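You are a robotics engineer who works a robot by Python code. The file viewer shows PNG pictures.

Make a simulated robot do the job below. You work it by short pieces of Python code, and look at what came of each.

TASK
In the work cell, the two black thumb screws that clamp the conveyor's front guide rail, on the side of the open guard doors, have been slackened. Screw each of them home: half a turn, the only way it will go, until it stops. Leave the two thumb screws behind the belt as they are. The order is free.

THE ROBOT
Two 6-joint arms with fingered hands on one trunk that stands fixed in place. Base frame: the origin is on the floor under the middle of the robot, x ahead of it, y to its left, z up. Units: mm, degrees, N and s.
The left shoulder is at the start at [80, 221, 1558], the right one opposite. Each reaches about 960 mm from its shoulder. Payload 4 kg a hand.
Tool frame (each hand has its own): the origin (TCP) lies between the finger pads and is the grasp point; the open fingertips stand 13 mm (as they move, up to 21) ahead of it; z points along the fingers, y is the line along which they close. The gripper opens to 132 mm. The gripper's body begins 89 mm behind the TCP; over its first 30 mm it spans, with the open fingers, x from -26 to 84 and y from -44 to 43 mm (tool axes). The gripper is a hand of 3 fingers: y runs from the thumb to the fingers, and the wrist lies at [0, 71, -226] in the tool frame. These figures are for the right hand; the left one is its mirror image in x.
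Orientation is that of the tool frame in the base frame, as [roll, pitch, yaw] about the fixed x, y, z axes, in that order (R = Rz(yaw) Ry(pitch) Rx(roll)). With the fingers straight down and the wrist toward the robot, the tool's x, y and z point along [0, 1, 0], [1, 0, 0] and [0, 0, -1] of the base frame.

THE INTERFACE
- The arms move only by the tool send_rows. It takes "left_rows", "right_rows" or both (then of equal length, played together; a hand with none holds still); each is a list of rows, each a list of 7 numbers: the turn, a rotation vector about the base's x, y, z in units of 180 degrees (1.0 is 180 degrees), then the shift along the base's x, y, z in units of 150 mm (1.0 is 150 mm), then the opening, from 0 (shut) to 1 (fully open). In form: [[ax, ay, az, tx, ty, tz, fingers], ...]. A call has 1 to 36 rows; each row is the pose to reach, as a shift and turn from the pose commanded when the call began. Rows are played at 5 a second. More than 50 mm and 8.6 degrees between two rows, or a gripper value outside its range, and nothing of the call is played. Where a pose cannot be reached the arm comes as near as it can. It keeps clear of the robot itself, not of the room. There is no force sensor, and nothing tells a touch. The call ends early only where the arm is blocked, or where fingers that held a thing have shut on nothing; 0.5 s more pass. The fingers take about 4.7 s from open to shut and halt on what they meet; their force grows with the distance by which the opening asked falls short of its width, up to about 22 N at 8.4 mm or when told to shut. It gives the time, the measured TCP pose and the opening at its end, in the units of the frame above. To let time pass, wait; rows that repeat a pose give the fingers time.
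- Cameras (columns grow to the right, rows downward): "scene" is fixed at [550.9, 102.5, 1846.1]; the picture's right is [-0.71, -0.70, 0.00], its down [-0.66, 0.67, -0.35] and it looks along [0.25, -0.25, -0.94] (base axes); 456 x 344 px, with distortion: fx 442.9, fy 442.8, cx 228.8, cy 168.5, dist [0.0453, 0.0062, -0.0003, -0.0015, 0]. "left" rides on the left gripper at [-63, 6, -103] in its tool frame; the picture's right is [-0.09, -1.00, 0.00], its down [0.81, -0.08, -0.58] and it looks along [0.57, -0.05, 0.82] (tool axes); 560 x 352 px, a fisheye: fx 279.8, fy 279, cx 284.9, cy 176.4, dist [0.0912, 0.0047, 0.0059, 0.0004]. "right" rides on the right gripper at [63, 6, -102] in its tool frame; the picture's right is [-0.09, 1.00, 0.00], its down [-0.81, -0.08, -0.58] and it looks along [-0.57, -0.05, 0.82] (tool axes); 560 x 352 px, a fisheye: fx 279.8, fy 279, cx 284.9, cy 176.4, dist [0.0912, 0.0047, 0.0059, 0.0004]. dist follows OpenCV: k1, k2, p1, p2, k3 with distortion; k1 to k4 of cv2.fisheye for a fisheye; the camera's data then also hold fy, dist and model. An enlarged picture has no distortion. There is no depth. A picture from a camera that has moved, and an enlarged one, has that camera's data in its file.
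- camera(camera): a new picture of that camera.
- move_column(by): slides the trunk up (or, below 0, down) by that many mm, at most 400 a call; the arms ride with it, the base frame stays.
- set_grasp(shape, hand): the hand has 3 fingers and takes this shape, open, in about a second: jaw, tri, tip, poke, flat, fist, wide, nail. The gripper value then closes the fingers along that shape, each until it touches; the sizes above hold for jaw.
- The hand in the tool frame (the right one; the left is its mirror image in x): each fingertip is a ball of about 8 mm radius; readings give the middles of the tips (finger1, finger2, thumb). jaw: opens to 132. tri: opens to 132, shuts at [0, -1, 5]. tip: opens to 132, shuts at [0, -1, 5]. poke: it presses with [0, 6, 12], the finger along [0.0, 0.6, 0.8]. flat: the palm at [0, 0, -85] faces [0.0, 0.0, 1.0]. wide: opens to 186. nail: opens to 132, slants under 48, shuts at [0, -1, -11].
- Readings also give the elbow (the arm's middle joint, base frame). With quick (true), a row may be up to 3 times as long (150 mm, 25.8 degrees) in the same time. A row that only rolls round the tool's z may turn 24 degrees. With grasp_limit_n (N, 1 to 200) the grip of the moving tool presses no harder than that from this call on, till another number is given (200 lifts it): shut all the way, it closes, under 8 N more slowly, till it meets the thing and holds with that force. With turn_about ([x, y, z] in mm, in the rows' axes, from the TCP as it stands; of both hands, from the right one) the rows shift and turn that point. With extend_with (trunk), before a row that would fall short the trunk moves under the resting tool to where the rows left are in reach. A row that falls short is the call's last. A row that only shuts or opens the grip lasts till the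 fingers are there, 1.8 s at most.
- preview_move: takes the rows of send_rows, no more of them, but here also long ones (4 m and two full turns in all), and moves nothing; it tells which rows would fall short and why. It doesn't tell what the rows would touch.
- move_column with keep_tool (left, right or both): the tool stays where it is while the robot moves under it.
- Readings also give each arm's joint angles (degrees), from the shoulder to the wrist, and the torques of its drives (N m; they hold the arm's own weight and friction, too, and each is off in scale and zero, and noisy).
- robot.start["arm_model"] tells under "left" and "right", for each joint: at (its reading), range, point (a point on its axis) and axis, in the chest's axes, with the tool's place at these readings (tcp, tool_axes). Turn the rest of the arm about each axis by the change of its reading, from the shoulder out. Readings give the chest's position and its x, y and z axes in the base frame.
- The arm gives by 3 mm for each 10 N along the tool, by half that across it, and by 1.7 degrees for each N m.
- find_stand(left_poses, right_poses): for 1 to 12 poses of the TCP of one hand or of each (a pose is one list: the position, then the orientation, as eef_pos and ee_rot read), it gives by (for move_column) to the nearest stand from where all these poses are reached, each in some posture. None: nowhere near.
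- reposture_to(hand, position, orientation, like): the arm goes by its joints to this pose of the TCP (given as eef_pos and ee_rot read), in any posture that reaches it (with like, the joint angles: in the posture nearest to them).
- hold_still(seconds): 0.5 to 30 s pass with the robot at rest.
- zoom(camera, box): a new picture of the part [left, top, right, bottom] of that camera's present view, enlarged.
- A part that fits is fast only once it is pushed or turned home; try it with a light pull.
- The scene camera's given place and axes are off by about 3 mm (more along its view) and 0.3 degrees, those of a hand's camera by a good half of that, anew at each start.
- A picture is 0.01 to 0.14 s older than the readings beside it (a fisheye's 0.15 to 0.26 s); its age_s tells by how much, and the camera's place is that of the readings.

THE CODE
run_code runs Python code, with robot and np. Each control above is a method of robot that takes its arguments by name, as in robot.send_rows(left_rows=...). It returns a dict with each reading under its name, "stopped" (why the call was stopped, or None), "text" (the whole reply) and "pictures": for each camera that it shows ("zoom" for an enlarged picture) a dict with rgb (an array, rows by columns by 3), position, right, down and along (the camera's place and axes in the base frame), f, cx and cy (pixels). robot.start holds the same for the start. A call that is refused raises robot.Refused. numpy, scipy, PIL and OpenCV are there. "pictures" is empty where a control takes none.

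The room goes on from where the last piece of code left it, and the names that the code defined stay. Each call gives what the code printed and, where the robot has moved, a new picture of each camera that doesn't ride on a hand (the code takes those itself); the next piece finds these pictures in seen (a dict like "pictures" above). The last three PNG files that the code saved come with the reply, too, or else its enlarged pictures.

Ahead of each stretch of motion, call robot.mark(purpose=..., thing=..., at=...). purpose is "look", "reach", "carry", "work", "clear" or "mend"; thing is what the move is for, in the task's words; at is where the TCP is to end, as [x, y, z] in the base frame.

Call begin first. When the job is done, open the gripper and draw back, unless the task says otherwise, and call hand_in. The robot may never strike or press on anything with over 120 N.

Request:
begin()

```text
The code runs in /workdir/runs/start0.
time: 0.0
left_eef_pos: [600.3, 220.8, 941.7]
left_ee_rot: [-179.9, 0.0, 90.1]
left_grip_width: 131.9
left_shape: jaw
left_fingertips: [[-12.2, 74.4, 4.3], [12.0, 73.6, 5.9], [-0.3, -75.1, 3.6]]
left_joint angles: [0.0, 38.8, 0.0, 37.2, 0.0, -115.8, 0.0]
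left_joint torques: [1.46, 19.83, -1.12, 3.93, 0.11, -0.83, -0.17]
left_elbow: [342.3, 221.6, 1290.7]
right_eef_pos: [600.8, -220.8, 941.5]
right_ee_rot: [-179.9, 0.0, 90.1]
right_grip_width: 131.8
right_shape: jaw
right_fingertips: [[11.8, 73.7, 4.6], [-11.9, 73.8, 5.4], [0.0, -74.9, 2.7]]
right_joint angles: [0.0, 38.8, 0.0, 37.3, 0.0, -115.9, 0.0]
right_joint torques: [0.4, 18.12, -0.09, 3.83, 0.0, -0.54, -0.12]
right_elbow: [344.3, -223.1, 1292.6]
trunk travel left (down, up): [-811.0, 29.0]
chest position: [5.3, 0.2, 1558.2]
chest axes: [[1.0, 0.0, -0.0036], [0.0, 1.0, 0.0], [0.0036, 0.0, 1.0]]
at 0 s; pictures: scene
```

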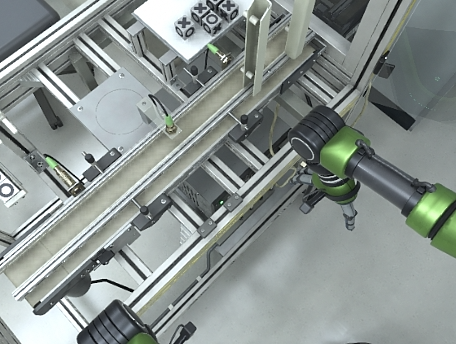

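```python
from PIL import Image
import json
print({k:(v if k not in('pictures','text') else None) for k,v in robot.start.items()})
def save(p,name,s=1):
    im=Image.fromarray(np.asarray(p['rgb']).astype(np.uint8))
    if s!=1: im=im.resize((int(im.width*s),int(im.height*s)),Image.LANCZOS)
    im.save(name)
sc=robot.camera(camera='scene')['pictures']['scene']
save(sc,'scene.png',3)
l=robot.camera(camera='left')['pictures']['left']; r=robot.camera(camera='right')['pictures']['right']
save(l,'l.png',2); save(r,'r.png',2)
for p in (sc,l,r): print({k:v for k,v in p.items() if k!='rgb'})
```

```text
{'stopped': None, 'text': None, 'time': 0.0, 'left_eef_pos': [600.3, 220.8, 941.7], 'left_ee_rot': [-179.9, 0.0, 90.1], 'left_grip_width': 131.9, 'left_shape': 'jaw', 'left_fingertips': [[-12.2, 74.4, 4.3], [12.0, 73.6, 5.9], [-0.3, -75.1, 3.6]], 'left_joint angles': [0.0, 38.8, 0.0, 37.2, 0.0, -115.8, 0.0], 'left_joint torques': [1.46, 19.83, -1.12, 3.93, 0.11, -0.83, -0.17], 'left_elbow': [342.3, 221.6, 1290.7], 'right_eef_pos': [600.8, -220.8, 941.5], 'right_ee_rot': [-179.9, 0.0, 90.1], 'right_grip_width': 131.8, 'right_shape': 'jaw', 'right_fingertips': [[11.8, 73.7, 4.6], [-11.9, 73.8, 5.4], [0.0, -74.9, 2.7]], 'right_joint angles': [0.0, 38.8, 0.0, 37.3, 0.0, -115.9, 0.0], 'right_joint torques': [0.4, 18.12, -0.09, 3.83, 0.0, -0.54, -0.12], 'right_elbow': [344.3, -223.1, 1292.6], 'trunk travel left (down, up)': [-811.0, 29.0], 'chest position': [5.3, 0.2, 1558.2], 'chest axes': [[1.0, 0.0, -0.0036], [0.0, 1.0, 0.0], [0.0036, 0.0, 1.0]], 'pictures': None, 'arm_model': {'left': {'at': [0.0, 38.76, 0.0, 37.22, -0.01, -115.84, -0.01], 'range': [[-107.0, 107.0], [-66.0, 124.0], [0.0, 0.0], [2.0, 147.0], [-164.0, 164.0], [-115.0, 115.0], [-172.0, 172.0]], 'point': [[74.0, 220.8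, 104.0], [74.4, 220.8, 0.4], [145.1, 220.8, -87.1], [339.7, 220.8, -267.3], [436.9, 220.8, -330.3], [662.8, 220.8, -385.8], [618.1, 220.8, -439.7]], 'axis': [[-0.0036, 0.0, 1.0], [-0.0001, -1.0, 0.0], [0.0, 0.0, 0.0], [-0.0001, -1.0, 0.0], [-0.9711, 0.0001, 0.2387], [-0.0001, -1.0, -0.0001], [0.6382, -0.0002, 0.7699]], 'slides': [False, False, False, False, False, False, False], 'tcp': [593.4, 220.8, -611.8], 'tool_axes': [[0.0002, 1.0, 0.0001], [1.0, -0.0002, 0.006], [0.006, 0.0001, -1.0]]}, 'right': {'at': [0.0, 38.76, 0.0, 37.32, 0.0, -115.95, 0.0], 'range': [[-107.0, 107.0], [-66.0, 124.0], [0.0, 0.0], [2.0, 147.0], [-164.0, 164.0], [-115.0, 115.0], [-172.0, 172.0]], 'point': [[74.0, -220.8, 104.0], [74.4, -220.8, 0.4], [145.1, -220.8, -87.1], [339.7, -220.8, -267.3], [437.0, -220.9, -330.1], [663.0, -220.9, -385.2], [618.3, -220.9, -439.1]], 'axis': [[0.0036, 0.0, -1.0], [-0.0001, -1.0, 0.0], [0.0, 0.0, 0.0], [-0.0001, -1.0, 0.0], [0.9715, -0.0001, -0.2371], [-0.0001, -1.0, 0.0], [-0.6383, 0.0001, -0.7698]], 'slides': [False, False, False, False, False, False, False], 'tcp': [593.6, -220.9, -611.3], 'tool_axes': [[0.0001, 1.0, 0.0001], [1.0, -0.0001, 0.0059], [0.0059, 0.0001, -1.0]]}}}
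{'position': array([ 550.9,  102.5, 1846.1]), 'right': array([-0.7105, -0.7037,  0.    ]), 'down': array([-0.6595,  0.6658, -0.3488]), 'along': array([ 0.2455, -0.2478, -0.9372]), 'f': 442.9, 'cx': 228.8, 'cy': 168.5, 'fy': 442.8, 'dist': array([ 0.0453,  0.0062, -0.0003, -0.0015,  0.    ]), 'model': 'radial', 'age_s': 0.034}
{'position': array([ 606.5,  159.6, 1044.7]), 'right': array([-0.9957, -0.0928,  0.0022]), 'down': array([-0.0746,  0.8144,  0.5755]), 'along': array([-0.0553,  0.5728, -0.8179]), 'f': 279.8, 'cx': 284.9, 'cy': 176.4, 'fy': 279.0, 'dist': array([0.0912, 0.0047, 0.0059, 0.0004]), 'model': 'fisheye', 'age_s': 0.221}
{'position': array([ 606.7, -157.5, 1044.3]), 'right': array([ 9.957e-01, -9.260e-02, -7.000e-04]), 'down': array([-0.0752, -0.8143,  0.5757]), 'along': array([-0.0539, -0.5731, -0.8177]), 'f': 279.8, 'cx': 284.9, 'cy': 176.4, 'fy': 279.0, 'dist': array([0.0912, 0.0047, 0.0059, 0.0004]), 'model': 'fisheye', 'age_s': 0.189}
at 0 s; pictures: scene.png, l.png, r.png
```

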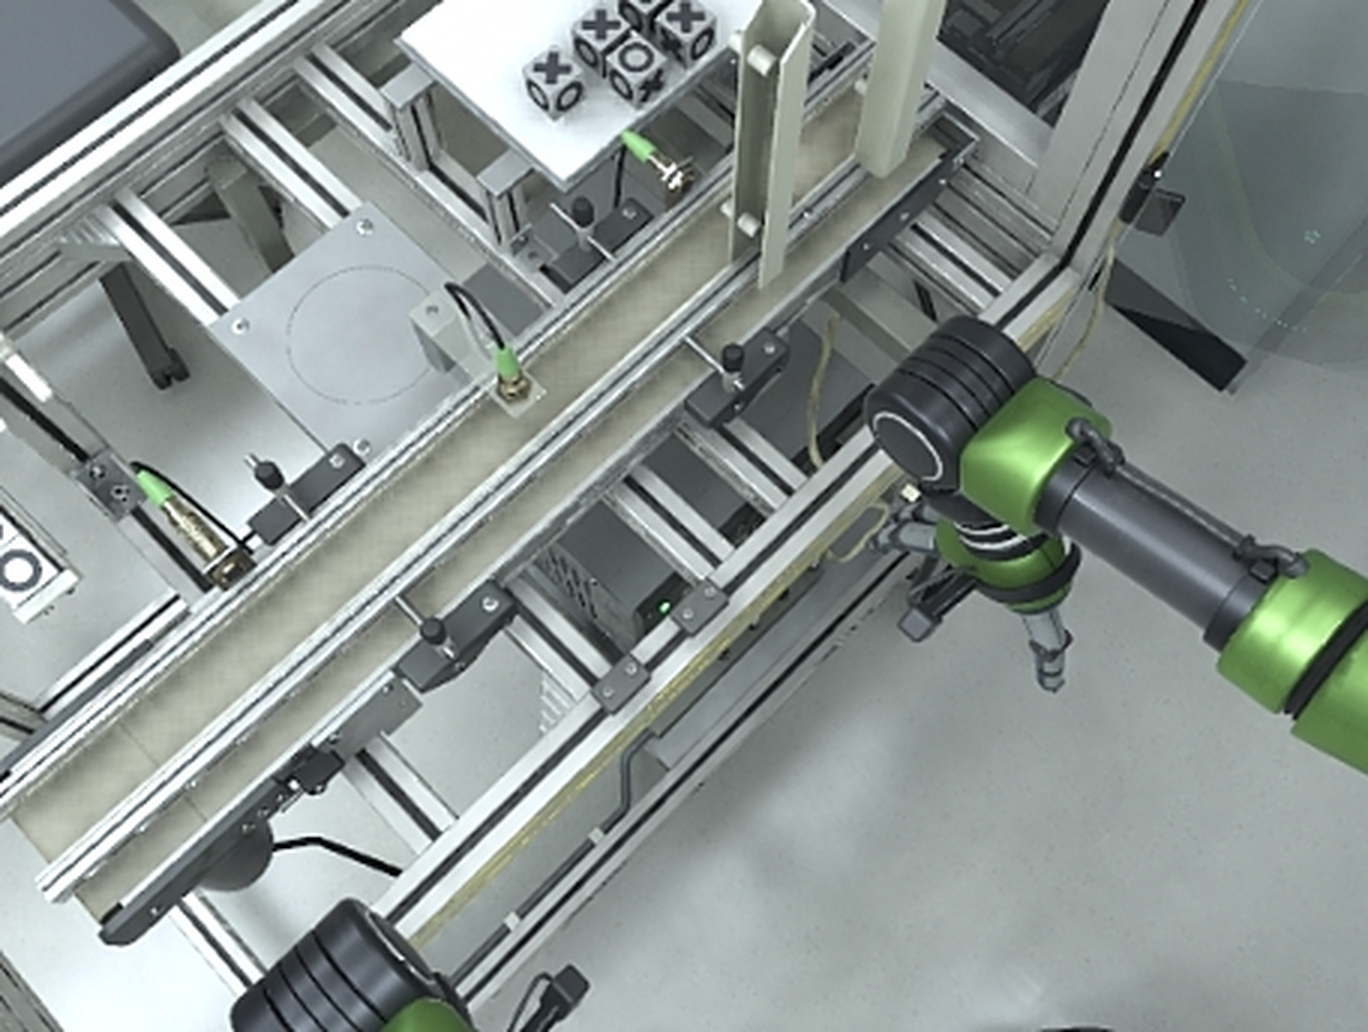

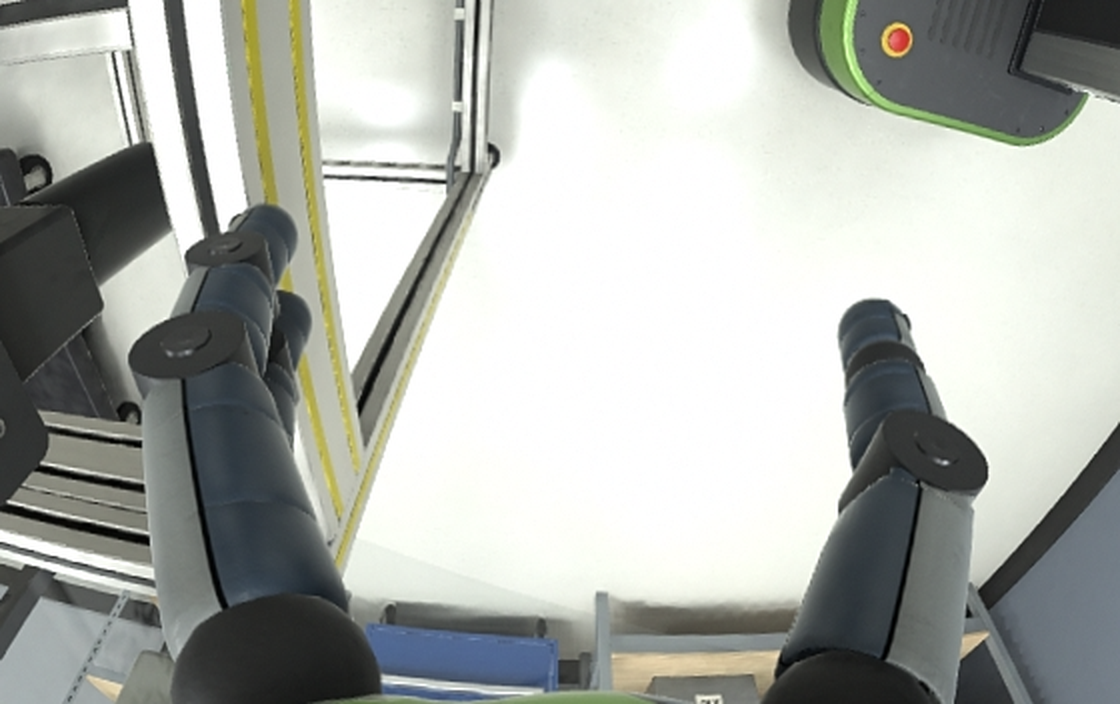

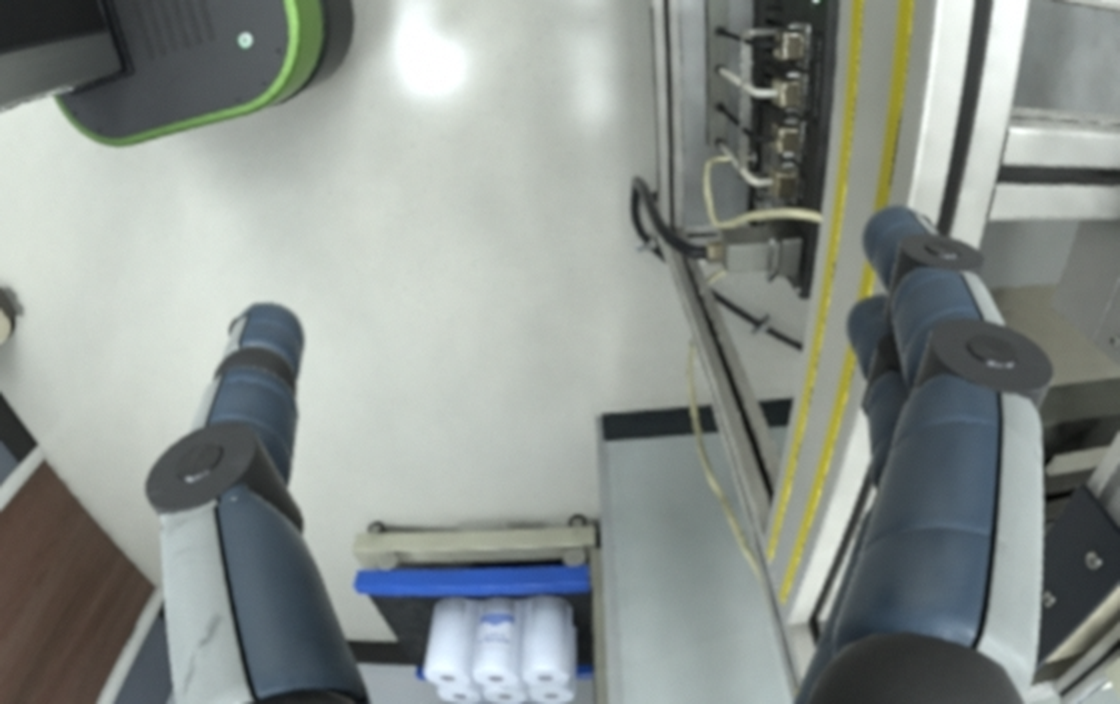

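```python
zA=robot.zoom(camera='scene',box=[110,180,186,237])['pictures']['zoom']
zB=robot.zoom(camera='scene',box=[208,92,284,149])['pictures']['zoom']
zC=robot.zoom(camera='scene',box=[190,0,380,143])['pictures']['zoom']
for p in (zA,zB,zC): print(p['rgb'].shape,{k:v for k,v in p.items() if k!='rgb'})
save(zA,'zA.png',2); save(zB,'zB.png',2); save(zC,'zC.png',2.5)
```

```text
(347, 456, 3) {'position': array([ 550.9,  102.5, 1846.1]), 'right': array([-0.7105, -0.7037,  0.    ]), 'down': array([-0.6595,  0.6658, -0.3488]), 'along': array([ 0.2455, -0.2478, -0.9372]), 'f': 2674.3, 'cx': 713.8, 'cy': -67.7, 'age_s': 0.034}
(347, 456, 3) {'position': array([ 550.9,  102.5, 1846.1]), 'right': array([-0.7105, -0.7037,  0.    ]), 'down': array([-0.6595,  0.6658, -0.3488]), 'along': array([ 0.2455, -0.2478, -0.9372]), 'f': 2657.2, 'cx': 124.7, 'cy': 461.0, 'age_s': 0.034}
(347, 456, 3) {'position': array([ 550.9,  102.5, 1846.1]), 'right': array([-0.7105, -0.7037,  0.    ]), 'down': array([-0.6595,  0.6658, -0.3488]), 'along': array([ 0.2455, -0.2478, -0.9372]), 'f': 1066.5, 'cx': 93.2, 'cy': 405.2, 'age_s': 0.034}
at 0 s; pictures: zA.png, zB.png, zC.png
```

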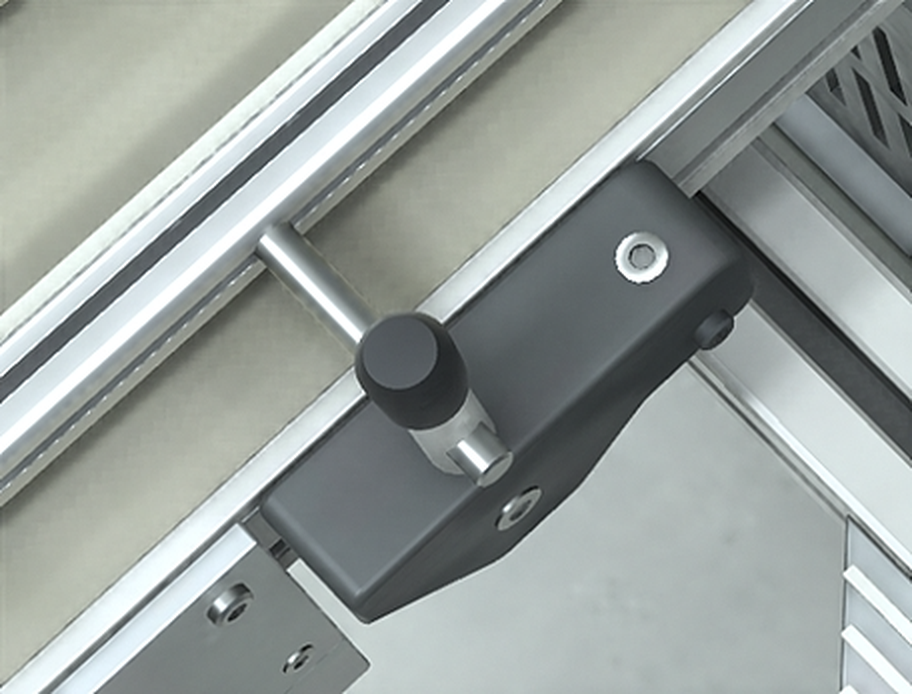

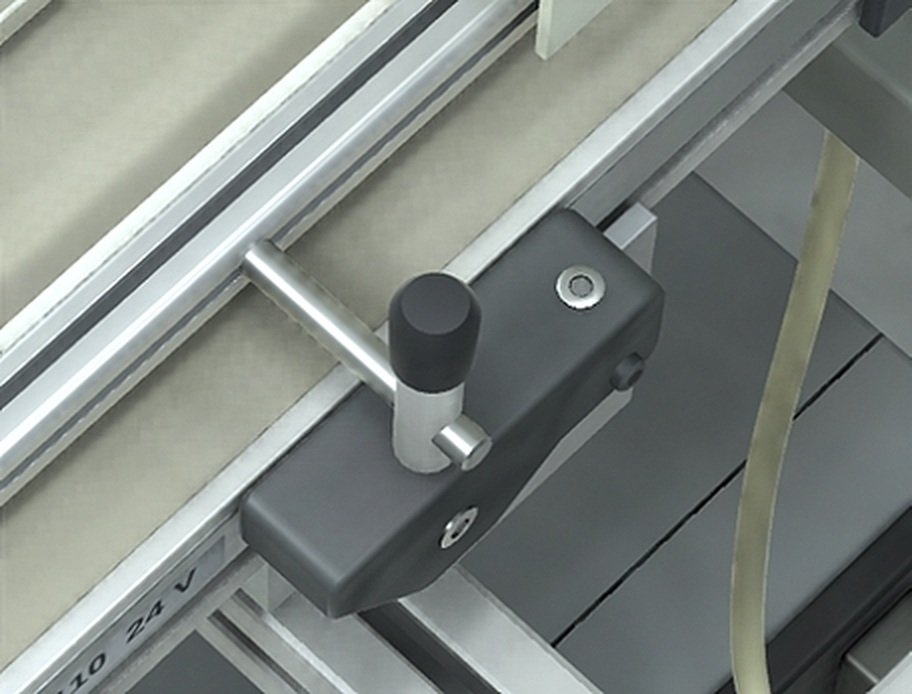

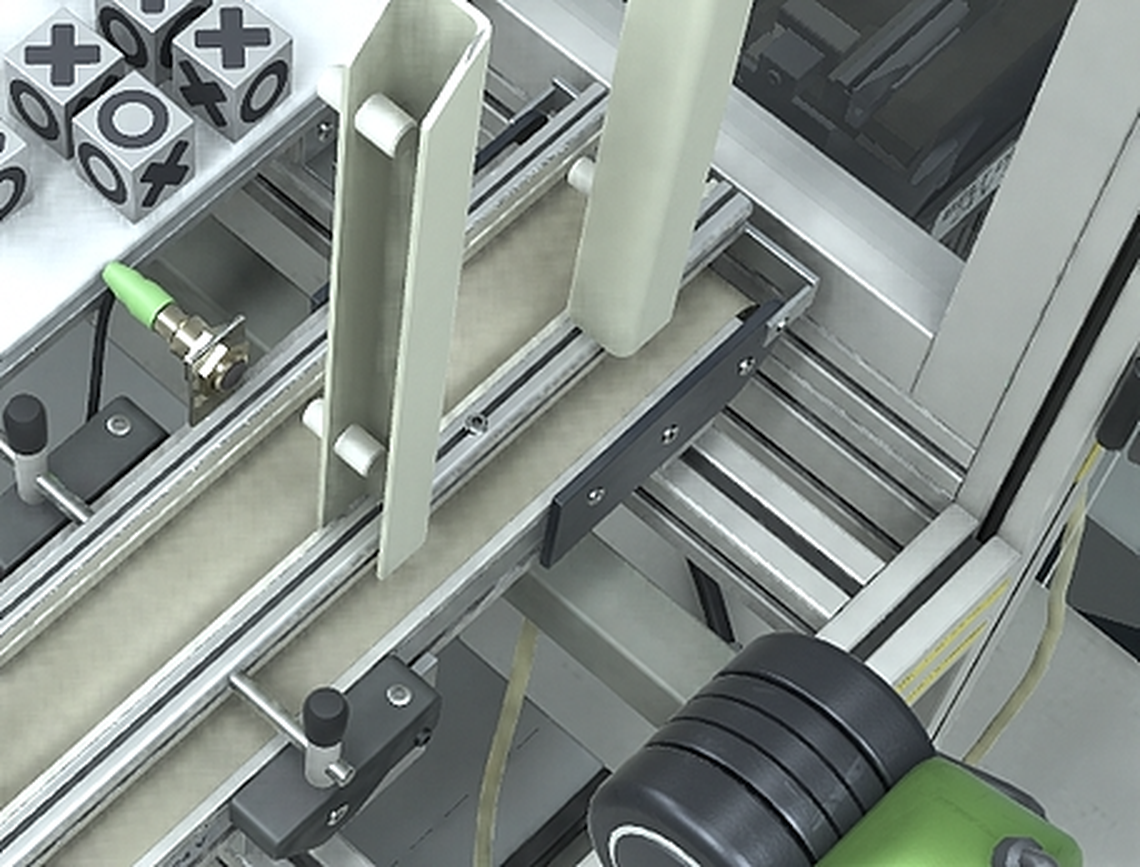

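```python
import cv2
from scipy.spatial.transform import Rotation as Rot
def ray(p,u,v):
    f=p['f'];fy=p.get('fy',f);K=np.array([[f,0,p['cx']],[0,fy,p['cy']],[0,0,1.]])
    pt=np.array([[[u,v]]],float)
    m=p.get('model')
    if m=='fisheye': x,y=cv2.fisheye.undistortPoints(pt,K,np.array(p['dist'],float))[0,0]
    elif m=='radial': x,y=cv2.undistortPoints(pt,K,np.array(p['dist'],float))[0,0]
    else: x,y=(u-p['cx'])/f,(v-p['cy'])/fy
    d=x*np.array(p['right'])+y*np.array(p['down'])+np.array(p['along'])
    return np.array(p['position'],float),d/np.linalg.norm(d)
def proj(p,X):
    X=np.atleast_2d(X).astype(float)-p['position']
    c=np.stack([X@p['right'],X@p['down'],X@p['along']],1)
    f=p['f'];fy=p.get('fy',f);K=np.array([[f,0,p['cx']],[0,fy,p['cy']],[0,0,1.]])
    m=p.get('model')
    if m=='fisheye': return cv2.fisheye.projectPoints(c[None],np.zeros(3),np.zeros(3),K,np.array(p['dist'],float))[0][0]
    if m=='radial': return cv2.projectPoints(c,np.zeros(3),np.zeros(3),K,np.array(p['dist'],float))[0][:,0]
    return np.stack([c[:,0]/c[:,2]*f+p['cx'],c[:,1]/c[:,2]*fy+p['cy']],1)
def atz(p,u,v,z):
    o,d=ray(p,u,v); return o+d*(z-o[2])/d[2]
def tri(rs):
    A=np.zeros((3,3));b=np.zeros(3)
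    for o,d in rs:
        M=np.eye(3)-np.outer(d,d);A+=M;b+=M@o
    X=np.linalg.solve(A,b)
    return X,[float(np.linalg.norm(np.cross(X-o,d))) for o,d in rs]
np.set_printoptions(precision=2,suppress=True)
for z in (850,900,950,1000,1050):
    print(z,atz(zA,200,176,z),atz(zB,218,151.5,z))
print(tri([ray(zC,596/2.5,495/2.5),ray(r,1093/2,560/2)]))
print(tri([ray(zC,670/2.5,433/2.5),ray(r,1047/2,600/2)]))
z1=robot.zoom(camera='right',box=[400,200,560,352])['pictures']['zoom']
z2=robot.zoom(camera='left',box=[0,60,200,352])['pictures']['zoom']
z3=robot.zoom(camera='scene',box=[0,180,216,344])['pictures']['zoom']
save(z1,'z1.png',2);save(z2,'z2.png',2);save(z3,'z3.png',2.5)
```

```text
850 [881.81  49.12 850.  ] [ 881.28 -286.42  850.  ]
900 [865.2  51.8 900. ] [ 864.7 -266.9  900. ]
950 [848.59  54.48 950.  ] [ 848.11 -247.37  950.  ]
1000 [ 831.98   57.16 1000.  ] [ 831.53 -227.85 1000.  ]
1050 [ 815.37   59.84 1050.  ] [ 814.94 -208.33 1050.  ]
(array([ 844.51, -390.5 ,  932.31]), [4.685203002652294, 4.685203002652321])
(array([ 844.69, -436.25,  926.54]), [4.458903603745657, 4.458903603745491])
at 0 s; pictures: z1.png, z2.png, z3.png
```

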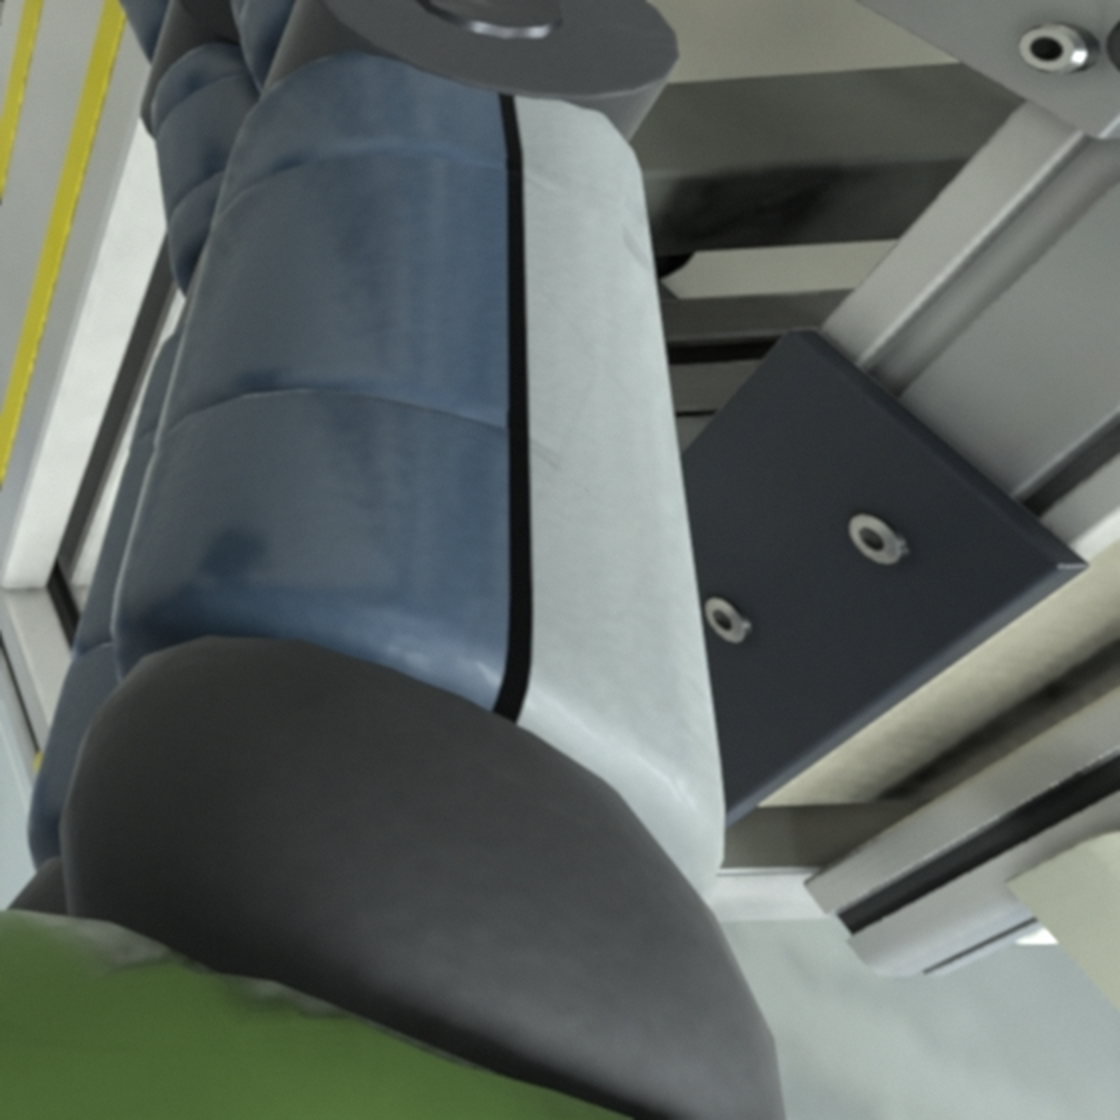

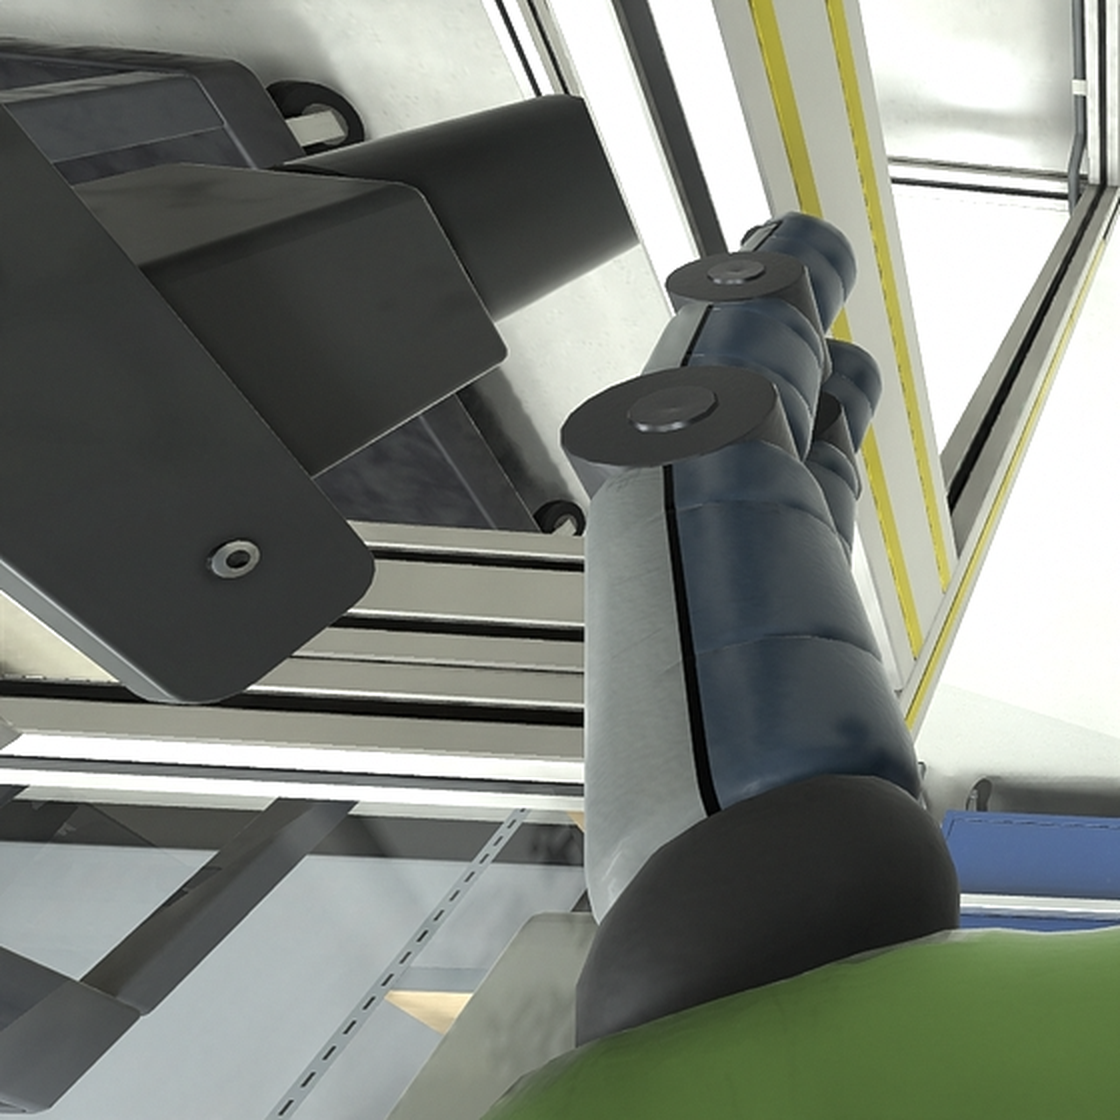

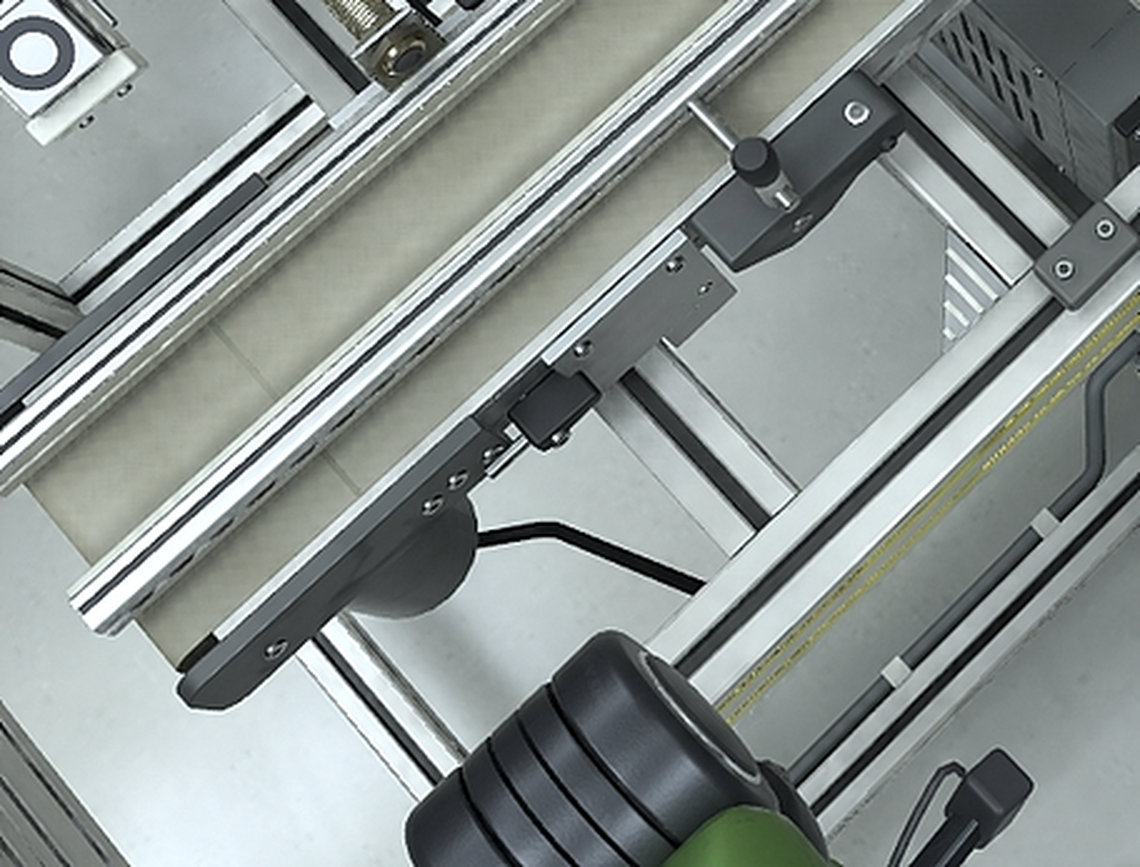

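```python
def R(p,u,v,s): return ray(p,(u+.5)/s-.5,(v+.5)/s-.5)
print(tri([R(zC,596,495,2.5),R(z1,873,538,2)]))
print(tri([R(zC,670,433,2.5),R(z1,723,619,2)]))
print(tri([R(z3,277,650,2.5),R(z2,237,558,2)]))
print('corner',tri([R(zC,556,503,2.5),R(z1,1060,568,2)]))
def atx(rr,x):
    o,d=rr; return o+d*(x-o[0])/d[0]
def az(rr,z):
    o,d=rr; return o+d*(z-o[2])/d[2]
for x in (820,825,830,835):
    print(x,'A top',atx(R(zA,400,352,2),x),'B top',atx(R(zB,436,303,2),x),'B knob bottom',atx(R(zB,431,358,2),x),'B post base',atx(R(zB,426,443,2),x),'rod end',atx(R(zB,476,452,2),x-14))
# magazine
for x in (850,860,870,880):
    print(x,atx(R(zC,380,578,2.5),x),atx(R(zC,424,125,2.5),x),atx(R(zC,488,25,2.5),x),atx(R(zC,625,357,2.5),x))
```

```text
(array([ 844.94, -391.2 ,  931.73]), [4.31275532073921, 4.312755320739344])
(array([ 845.57, -437.06,  925.21]), [4.480876030768247, 4.480876030768299])
(array([840.61, 309.35, 916.57]), [2.4014842326091315, 2.401484232609178])
corner (array([ 847.53, -369.35,  948.42]), [3.31681765659189, 3.3168176565916876])
820 A top [ 820.     59.11 1036.42] B top [ 820.   -214.14 1035.14] B knob bottom [ 820.   -213.86 1014.67] B post base [ 820.   -214.15  980.15] rod end [ 806.   -211.35 1001.25]
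825 A top [ 825.     58.3  1021.38] B top [ 825.   -220.02 1020.07] B knob bottom [ 825.   -219.73  999.22] B post base [ 825.   -220.03  964.06] rod end [ 811.   -217.5   984.69]
830 A top [ 830.     57.5  1006.33] B top [ 830.   -225.91 1005.  ] B knob bottom [ 830.   -225.61  983.77] B post base [ 830.   -225.91  947.97] rod end [ 816.   -223.65  968.13]
835 A top [835.    56.69 991.29] B top [ 835.   -231.79  989.93] B knob bottom [ 835.   -231.49  968.32] B post base [ 835.   -231.8   931.88] rod end [ 821.   -229.8   951.57]
850 [ 850.   -273.59 1008.5 ] [ 850.   -272.57 1253.91] [ 850.   -295.39 1273.95] [ 850.   -404.78 1007.68]
860 [ 860.   -286.16  980.5 ] [ 860.   -285.11 1234.12] [ 860.   -308.7  1254.82] [ 860.   -421.74  979.65]
870 [ 870.   -298.73  952.49] [ 870.   -297.65 1214.32] [ 870.   -322.   1235.69] [ 870.   -438.7   951.61]
880 [ 880.   -311.31  924.49] [ 880.   -310.19 1194.52] [ 880.   -335.3  1216.56] [ 880.   -455.66  923.58]
at 0 s; pictures: none, as the robot has not moved
```

```python
from scipy.optimize import least_squares
AM=robot.start['arm_model']
CH=np.array(robot.start['chest axes']).T
def fk(hand,q,chz=1558.2,chest=None):
    m=AM[hand];Rm=np.eye(3);t=np.zeros(3);pts=[]
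    for i in range(7):
        p=np.array(m['point'][i]);a=np.array(m['axis'][i])
        pts.append(Rm@p+t)
        if np.linalg.norm(a)<.5: continue
        Ri=Rot.from_rotvec(a/np.linalg.norm(a)*np.radians(q[i]-m['at'][i])).as_matrix()
        t=Rm@(p-Ri@p)+t;Rm=Rm@Ri
    c=np.array([5.3,0.2,chz]) if chest is None else np.array(chest)
    return CH@(Rm@np.array(m['tcp'])+t)+c, CH@Rm@np.array(m['tool_axes']).T, [CH@p+c for p in pts]
idx=[0,1,3,4,5,6]
def ik(hand,P,Rt,q0,chz):
    rg=np.array(AM[hand]['range'])[idx]
    def f(x):
        q=np.zeros(7);q[idx]=x
        p,Rr,_=fk(hand,q,chz)
        return np.r_[p-P,200*Rot.from_matrix(Rr@Rt.T).as_rotvec()]
    s=least_squares(f,np.clip(np.array(q0)[idx],rg[:,0]+.1,rg[:,1]-.1),bounds=(rg[:,0],rg[:,1]),max_nfev=60)
    q=np.zeros(7);q[idx]=s.x
    return q,np.linalg.norm(s.fun)
def Rtool(hand,yaw,t,s=0):
    sg=1 if hand=='right' else -1
    return (Rot.from_euler('z',yaw,degrees=True)*Rot.from_euler('x',180,degrees=True)*Rot.from_euler('y',sg*t,degrees=True)*Rot.from_euler('x',s,degrees=True)).as_matrix()
print(fk('right',AM['right']['at'])[:2]); print(Rtool('right',0,30),Rtool('left',180,30))
for e in (2,8,12,20,30):
    pts=fk('right',[0,90,0,e,0,0,0])[2];print(e,np.linalg.norm(pts[5]-pts[1]))
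KA=np.array([833,57,990.]);KB=np.array([833,-229,990.])
for t in (25,32):
  print('tilt',t)
  q=[0,70,0,40,30,-80,60]
  for yaw in range(40,-100,-10):
    q_,e=ik('right',KB,Rtool('right',yaw,t),q,1260);print('R',yaw,q_.round(0),round(e,1))
    q=q_.copy();q[3]=max(q[3],30)
  q=[0,70,0,40,30,-80,60]
  for yaw in range(130,270,10):
    q_,e=ik('left',KA,Rtool('left',yaw,t),q,1260);print('L',yaw,q_.round(0),round(e,1))
    q=q_.copy();q[3]=max(q[3],30)
```

```text
(array([ 596.7 , -220.7 ,  944.76]), array([[ 0.,  1.,  0.],
       [ 1., -0.,  0.],
       [ 0.,  0., -1.]]))
[[ 0.87  0.    0.5 ]
 [ 0.   -1.   -0.  ]
 [ 0.5   0.   -0.87]] [[-0.87  0.    0.5 ]
 [ 0.    1.    0.  ]
 [-0.5   0.   -0.87]]
2 718.2314934705036
8 720.5632792959385
12 721.0230197887695
20 719.3130891525029
30 712.2604865712115
tilt 25
R 40 [  10.   79.    0.   12.   44. -105.   38.] 11.8
R 30 [   9.   75.    0.   21.   46. -103.   49.] 0.0
R 20 [   9.   65.    0.   40.   47. -102.   64.] 0.0
R 10 [  8.  61.   0.  50.  46. -98.  75.] 0.0
R 0 [  7.  57.   0.  57.  43. -94.  85.] 0.0
R -10 [  5.  55.   0.  62.  38. -89.  94.] 0.0
R -20 [  4.  53.   0.  66.  32. -84. 104.] 0.0
R -30 [  2.  52.   0.  67.  25. -80. 113.] 0.0
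R -40 [  0.  52.   0.  68.  17. -77. 123.] 0.0
R -50 [ -2.  52.   0.  66.   9. -74. 134.] 0.0
R -60 [ -3.  54.   0.  64.  -0. -72. 144.] 0.0
R -70 [ -5.  56.   0.  60.  -9. -70. 155.] 0.0
R -80 [ -6.  59.   0.  54. -17. -70. 167.] 0.0
R -90 [ -7.  60.   0.  51. -21. -71. 172.] 17.8
L 130 [  -4.   79.    0.   12.   44. -101.   40.] 19.2
L 140 [ -4.  79.   0.  12.  46. -96.  48.] 6.1
L 150 [ -4.  70.   0.  31.  46. -97.  63.] 0.0
L 160 [ -5.  64.   0.  44.  45. -94.  75.] 0.0
L 170 [ -7.  60.   0.  51.  41. -89.  85.] 0.0
L 180 [ -8.  57.   0.  56.  36. -85.  95.] 0.0
L 190 [-10.  56.   0.  60.  30. -80. 105.] 0.0
L 200 [-12.  55.   0.  61.  23. -76. 115.] 0.0
L 210 [-13.  55.   0.  61.  15. -73. 125.] 0.0
L 220 [-15.  56.   0.  59.   6. -70. 136.] 0.0
L 230 [-17.  58.   0.  56.  -3. -68. 147.] 0.0
L 240 [-18.  60.   0.  50. -12. -66. 159.] 0.0
L 250 [-19.  64.   0.  42. -20. -65. 172.] 0.0
L 260 [-19.  63.   0.  45. -21. -68. 172.] 31.5
tilt 32
R 40 [  11.   78.    0.   12.   48. -104.   33.] 2.6
R 30 [  11.   65.    0.   39.   51. -105.   51.] 0.0
R 20 [  10.   59.    0.   51.   51. -101.   63.] 0.0
R 10 [  9.  55.   0.  60.  48. -96.  73.] 0.0
R 0 [  7.  52.   0.  66.  43. -91.  82.] 0.0
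R -10 [  5.  49.   0.  70.  37. -86.  92.] 0.0
R -20 [  3.  48.   0.  73.  30. -81. 101.] 0.0
R -30 [  1.  48.   0.  74.  22. -77. 111.] 0.0
R -40 [ -1.  48.   0.  73.  13. -73. 121.] 0.0
R -50 [ -3.  49.   0.  71.   3. -71. 132.] 0.0
R -60 [ -5.  51.   0.  67.  -6. -69. 143.] 0.0
R -70 [ -7.  54.   0.  61. -16. -68. 155.] 0.0
R -80 [ -8.  58.   0.  54. -25. -68. 167.] 0.0
R -90 [ -9.  60.   0.  50. -28. -70. 172.] 17.8
L 130 [  -2.   78.    0.   12.   48. -100.   35.] 9.4
L 140 [  -3.   69.    0.   30.   50. -100.   50.] 0.0
L 150 [ -4.  62.   0.  45.  50. -97.  63.] 0.0
L 160 [ -5.  57.   0.  55.  47. -92.  73.] 0.0
L 170 [ -6.  54.   0.  61.  42. -87.  83.] 0.0
L 180 [ -8.  52.   0.  65.  36. -82.  93.] 0.0
L 190 [-10.  51.   0.  67.  28. -77. 103.] 0.0
L 200 [-13.  51.   0.  68.  20. -73. 113.] 0.0
L 210 [-15.  51.   0.  67.  10. -70. 124.] 0.0
L 220 [-17.  53.   0.  64.   1. -67. 135.] 0.0
L 230 [-19.  55.   0.  59.  -9. -65. 147.] 0.0
L 240 [-20.  59.   0.  52. -19. -64. 159.] 0.0
L 250 [-21.  64.   0.  42. -28. -64. 172.] 0.8
L 260 [-21.  62.   0.  45. -28. -67. 172.] 32.3
at 0 s; pictures: none, as the robot has not moved
```

```python
ST=dict(robot.start)
def pose(h,st=None):
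    st=st or ST
    return np.array(st[h+'_eef_pos'],float),Rot.from_euler('xyz',st[h+'_ee_rot'],degrees=True).as_matrix()
def row(P0,R0,P,Rt,g):
    return [float(v) for v in np.r_[Rot.from_matrix(Rt@R0.T).as_rotvec()/np.pi,(np.array(P)-P0)/150,g]]
def ease(n,a=.2):
    u=np.arange(1,n+1)/n;v=1/(1-a)
    return np.where(u<a,v*u*u/(2*a),np.where(u>1-a,1-v*(1-u)**2/(2*a),v*(u-a/2)))
def show(o,hs=('left','right')):
    global ST
    ST=o;print('t',o['time'],'stopped',o['stopped'],'chest',o['chest position'])
    for h in hs: print(h,*[f"{k}={o[h+'_'+k]}" for k in('eef_pos','ee_rot','grip_width','fingertips','joint angles','joint torques')],sep='\n  ')
T=28
def ready(h,Pend,yaw,n=26):
    P0,R0=pose(h);rows=[]
    Pend=np.array(Pend,float);C=np.array([P0[0]+20,P0[1],Pend[2]])
    for s in ease(n,.15):
        P=(1-s)**2*P0+2*s*(1-s)*C+s*s*Pend
        rows.append(row(P0,R0,P,Rtool(h,90+(yaw-90)*s,T*s),1-s*(1-.36)))
    return rows
LR=ready('left',[775,80,1075],246);RR=ready('right',[765,-222,1075],26)
o=robot.preview_move(left_rows=LR,right_rows=RR);print(o['text'])
def pl(P,Rm): return [float(v) for v in np.r_[P,Rot.from_matrix(Rm).as_euler('xyz',degrees=True)]]
print(robot.find_stand(left_poses=[pl(KA,Rtool('left',y,T)) for y in (246,200,145)],right_poses=[pl(KB,Rtool('right',y,T)) for y in (26,-20,-78)])['text'])
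```

```text
left hand would fall short: row 2, 3, 4, 5, 6, 7, 8, 9, 10, 11, 12, 13 (row 2: joint 5 at its end (1 is at the shoulder); short by 5.0 mm and 2.0 degrees; another posture of the arm reaches the last pose; with extend_with the robot looks for a place from which the rows are in reach)
right hand would fall short: row 2, 3, 4, 5, 6, 7, 8, 9, 10, 11, 12, 13, 14, 15, 16, 17, 18, 19 (row 2: joint 5 at its end (1 is at the shoulder); short by 6.0 mm and 1.0 degrees; another posture of the arm reaches the last pose; with extend_with the robot looks for a place from which the rows are in reach)
left fingertips at the last pose, as now bent (base frame): [[711.0, 122.0, 1078.0], [702.0, 103.0, 1067.0], [842.0, 51.0, 1073.0]]
right fingertips at the last pose, as now bent (base frame): [[807.0, -283.0, 1079.0], [788.0, -292.0, 1067.0], [732.0, -154.0, 1074.0]]
by: None
at 0 s; pictures: scene
```

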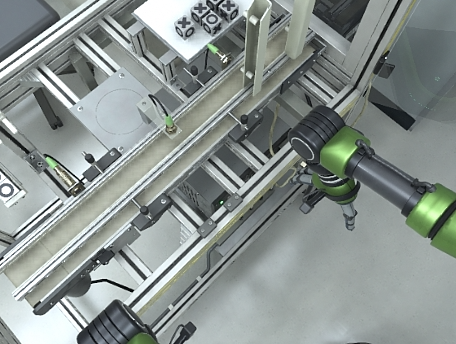

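```python
for t in (28,35):
  for h,K,ys in (('left',KA,(140,145,150,155,160,170,200,230,235,240,246)),('right',KB,(35,30,26,20,15,10,-20,-65,-70,-75,-80))):
    print(t,h,[(y,robot.find_stand(**{h+'_poses':[pl(K,Rtool(h,y,t))]}).get('by')) for y in ys])
```

```text
28 left [(140, None), (145, None), (150, None), (155, None), (160, -300.0), (170, -300.0), (200, -300.0), (230, -300.0), (235, -300.0), (240, -300.0), (246, None)]
28 right [(35, None), (30, None), (26, None), (20, None), (15, -300.0), (10, -300.0), (-20, -300.0), (-65, -300.0), (-70, -300.0), (-75, -300.0), (-80, -300.0)]
35 left [(140, None), (145, None), (150, -300.0), (155, -300.0), (160, -300.0), (170, -300.0), (200, -300.0), (230, -300.0), (235, -300.0), (240, -300.0), (246, -400.0)]
35 right [(35, None), (30, None), (26, -400.0), (20, -300.0), (15, -300.0), (10, -300.0), (-20, -300.0), (-65, -300.0), (-70, -300.0), (-75, -300.0), (-80, -300.0)]
at 0 s; pictures: scene
```

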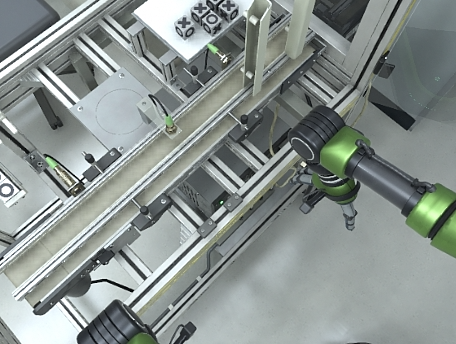

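```python
T=32
def jpath(h,Pend,yaw,q0,n=26,g1=.36):
    P0,R0=pose(h);qs=np.array(ST[h+'_joint angles'])
    qe,e=ik(h,np.array(Pend,float),Rtool(h,yaw,T),q0,1558.2);print(h,qe,e)
    off=P0-fk(h,qs)[0];rows=[]
    for i,s in enumerate(ease(n,.15)):
        P,Rm,pts=fk(h,qs+(qe-qs)*s);P=P+off*(1-s)
        g=1-(i+1)/n*(1-g1)
        if i%3==2: print(i,P,'finger',P+Rm@[0,8+66*g,5],'wrist',pts[5])
        rows.append(row(P0,R0,P,Rm,g))
    return rows
LR=jpath('left',[775,80,1075],244,[-20,50,0,50,-20,-70,160]);RR=jpath('right',[765,-222,1075],24,[10,50,0,50,50,-100,60])
o=robot.preview_move(left_rows=LR,right_rows=RR);print(o['text'])
for rows in (LR,RR):
    rr=[Rot.from_rotvec(np.array(x[:3])*np.pi) for x in rows]
    print(max(np.degrees((a*b.inv()).magnitude()) for a,b in zip(rr[1:],rr)))
```

```text
left [-20.35  41.03   0.    49.84 -26.44 -47.78 172.  ] 2.8011171663025145
2 [618.97 230.72 943.17] finger [687.9  237.81 944.24] wrist [ 668.97  210.07 1175.23]
5 [660.42 250.05 959.45] finger [718.61 271.42 977.08] wrist [ 672.91  182.33 1187.68]
8 [691.95 258.08 987.47] finger [ 731.73  288.44 1019.82] wrist [ 675.19  153.23 1200.71]
11 [ 711.89  251.8  1016.58] finger [ 728.99  285.9  1055.82] wrist [ 675.62  123.9  1213.85]
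14 [ 724.66  230.94 1039.34] finger [ 719.89  264.82 1075.64] wrist [ 674.18   94.45 1227.11]
17 [ 736.66  195.7  1053.69] finger [ 715.52  226.46 1078.9 ] wrist [ 670.87   65.02 1240.46]
20 [ 752.92  146.01 1063.23] finger [ 723.44  171.38 1073.39] wrist [ 665.68   35.76 1253.89]
23 [ 770.74   92.74 1072.95] finger [ 741.    111.76 1070.88] wrist [ 659.85   11.22 1265.29]
right [ 10.72  40.63   0.    50.35  49.49 -92.5   44.97] 1.5085682423377015e-13
2 [ 610.56 -219.02  944.33] finger [ 679.74 -222.6   941.9 ] wrist [ 669.14 -226.46 1175.74]
5 [ 635.01 -215.37  953.73] finger [ 698.28 -227.45  955.78] wrist [ 673.65 -241.08 1187.97]
8 [ 659.9  -212.98  966.79] finger [ 715.91 -232.77  971.47] wrist [ 677.53 -256.44 1200.76]
11 [ 683.91 -212.06  982.99] finger [ 731.79 -238.02  988.39] wrist [ 680.59 -271.97 1213.67]
14 [ 706.67 -212.61 1002.09] finger [ 746.09 -242.86 1006.54] wrist [ 682.83 -287.63 1226.68]
17 [ 727.89 -214.53 1023.85] finger [ 759.   -247.02 1026.06] wrist [ 684.24 -303.39 1239.78]
20 [ 747.3  -217.69 1048.05] finger [ 770.73 -250.34 1047.22] wrist [ 684.81 -319.18 1252.96]
23 [ 762.18 -221.2  1070.31] finger [ 779.54 -251.79 1066.63] wrist [ 684.64 -332.55 1264.15]
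every row is in reach
left fingertips at the last pose, as now bent (base frame): [[712.0, 126.0, 1080.0], [703.0, 107.0, 1067.0], [841.0, 49.0, 1073.0]]
right fingertips at the last pose, as now bent (base frame): [[804.0, -285.0, 1079.0], [786.0, -293.0, 1067.0], [734.0, -153.0, 1074.0]]
8.459088618199388
3.3811746093542467
at 0 s; pictures: scene
```

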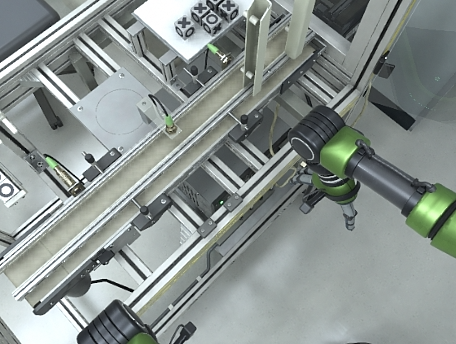

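```python
o1,d1=R(z3,800,566,2.5);o2,d2=R(l,188,110,2)
s=np.linalg.solve(np.array([[d1[0],-d2[0]],[d1[2],-d2[2]]]),(o2-o1)[[0,2]]);sill=o1+d1*s[0];print('sill',sill)
assert sill[2]<900
LR=jpath('left',[772,100,1075],230,[-20,50,0,50,-20,-70,160],n=25);RR=jpath('right',[760,-218,1075],32,[10,50,0,50,50,-100,60],n=25)
o=robot.preview_move(left_rows=LR,right_rows=RR);print(o['text'])
if 'every row' in o['text']:
    robot.mark(purpose='reach',thing='the two front thumb screws',at=[772,100,1075])
    show(robot.send_rows(left_rows=LR,right_rows=RR))
    l1=robot.camera(camera='left')['pictures']['left']; r1=robot.camera(camera='right')['pictures']['right']
    save(l1,'l.png',2); save(r1,'r.png',2)
```

```text
sill [733.93 149.89 864.91]
left [-16.58  34.07   0.    61.82  -9.19 -47.11 147.87] 2.423680407419036e-13
2 [620.51 227.35 942.41] finger [689.27 234.21 944.09] wrist [ 667.89  211.39 1175.43]
5 [664.42 238.95 955.17] finger [722.35 259.93 972.71] wrist [ 668.99  187.86 1188.1 ]
8 [698.48 242.14 978.29] finger [ 738.69  273.33 1008.15] wrist [ 668.32  163.71 1201.37]
11 [ 721.24  234.68 1003.73] finger [ 740.29  271.64 1038.12] wrist [ 665.84  139.67 1214.87]
14 [ 736.12  215.45 1026.02] finger [ 735.09  253.95 1056.18] wrist [ 661.54  115.88 1228.57]
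17 [ 748.13  183.69 1043.93] finger [ 732.12  219.79 1063.03] wrist [ 655.44   92.5  1242.41]
20 [ 761.31  139.07 1060.61] finger [ 737.5   169.33 1065.71] wrist [ 647.58   69.66 1256.38]
23 [ 771.31  102.62 1073.98] finger [ 747.54  126.39 1070.25] wrist [ 641.41   54.87 1265.69]
right [ 11.07  43.9    0.    44.41  48.81 -97.08  37.46] 4.871413430018799e-12
2 [ 610.32 -218.54  945.04] finger [ 679.3 -222.   942.3] wrist [ 669.86 -227.14 1176.14]
5 [ 633.73 -213.92  955.85] finger [ 696.77 -225.25  956.77] wrist [ 675.96 -243.08 1188.97]
8 [ 657.73 -210.66  970.08] finger [ 713.75 -228.96  972.99] wrist [ 681.42 -259.75 1202.27]
11 [ 681.35 -209.04  987.35] finger [ 729.67 -232.83  990.63] wrist [ 686.08 -276.7  1215.69]
14 [ 704.23 -209.15 1007.49] finger [ 744.61 -236.66 1009.77] wrist [ 689.91 -293.9  1229.23]
17 [ 726.04 -210.99 1030.3 ] finger [ 758.65 -240.34 1030.59] wrist [ 692.91 -311.29 1242.88]
20 [ 746.49 -214.51 1055.63] finger [ 771.86 -243.83 1053.34] wrist [ 695.07 -328.84 1256.62]
23 [ 759.18 -217.76 1073.75] finger [ 779.3  -244.63 1069.63] wrist [ 696.03 -340.56 1265.8 ]
every row is in reach
left fingertips at the last pose, as now bent (base frame): [[722.0, 157.0, 1079.0], [708.0, 142.0, 1066.0], [829.0, 53.0, 1073.0]]
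right fingertips at the last pose, as now bent (base frame): [[808.0, -274.0, 1080.0], [790.0, -285.0, 1067.0], [720.0, -153.0, 1074.0]]
t 6.4 stopped None chest [6.4, -1.9, 1558.1]
left
  eef_pos=[770.4, 99.3, 1077.1]
  ee_rot=[179.7, 32.2, -130.1]
  grip_width=48.1
  fingertips=[[-11.8, 32.4, 4.4], [11.6, 31.8, 5.1], [-0.9, -32.4, 4.4]]
  joint angles=[-16.7, 33.0, 0.0, 64.3, -9.4, -48.4, 147.7]
  joint torques=[0.03, 19.04, -0.38, 6.4, -0.39, 0.26, -0.2]
right
  eef_pos=[757.8, -217.1, 1077.0]
  ee_rot=[179.9, -32.0, 31.8]
  grip_width=47.9
  fingertips=[[12.1, 32.0, 5.5], [-11.7, 31.8, 6.0], [0.1, -33.1, 4.0]]
  joint angles=[11.0, 41.6, 0.0, 49.5, 49.0, -98.4, 39.5]
  joint torques=[0.34, 20.57, 0.02, 4.83, 0.67, 0.04, -0.22]
at 6 s; pictures: scene, l.png, r.png
```

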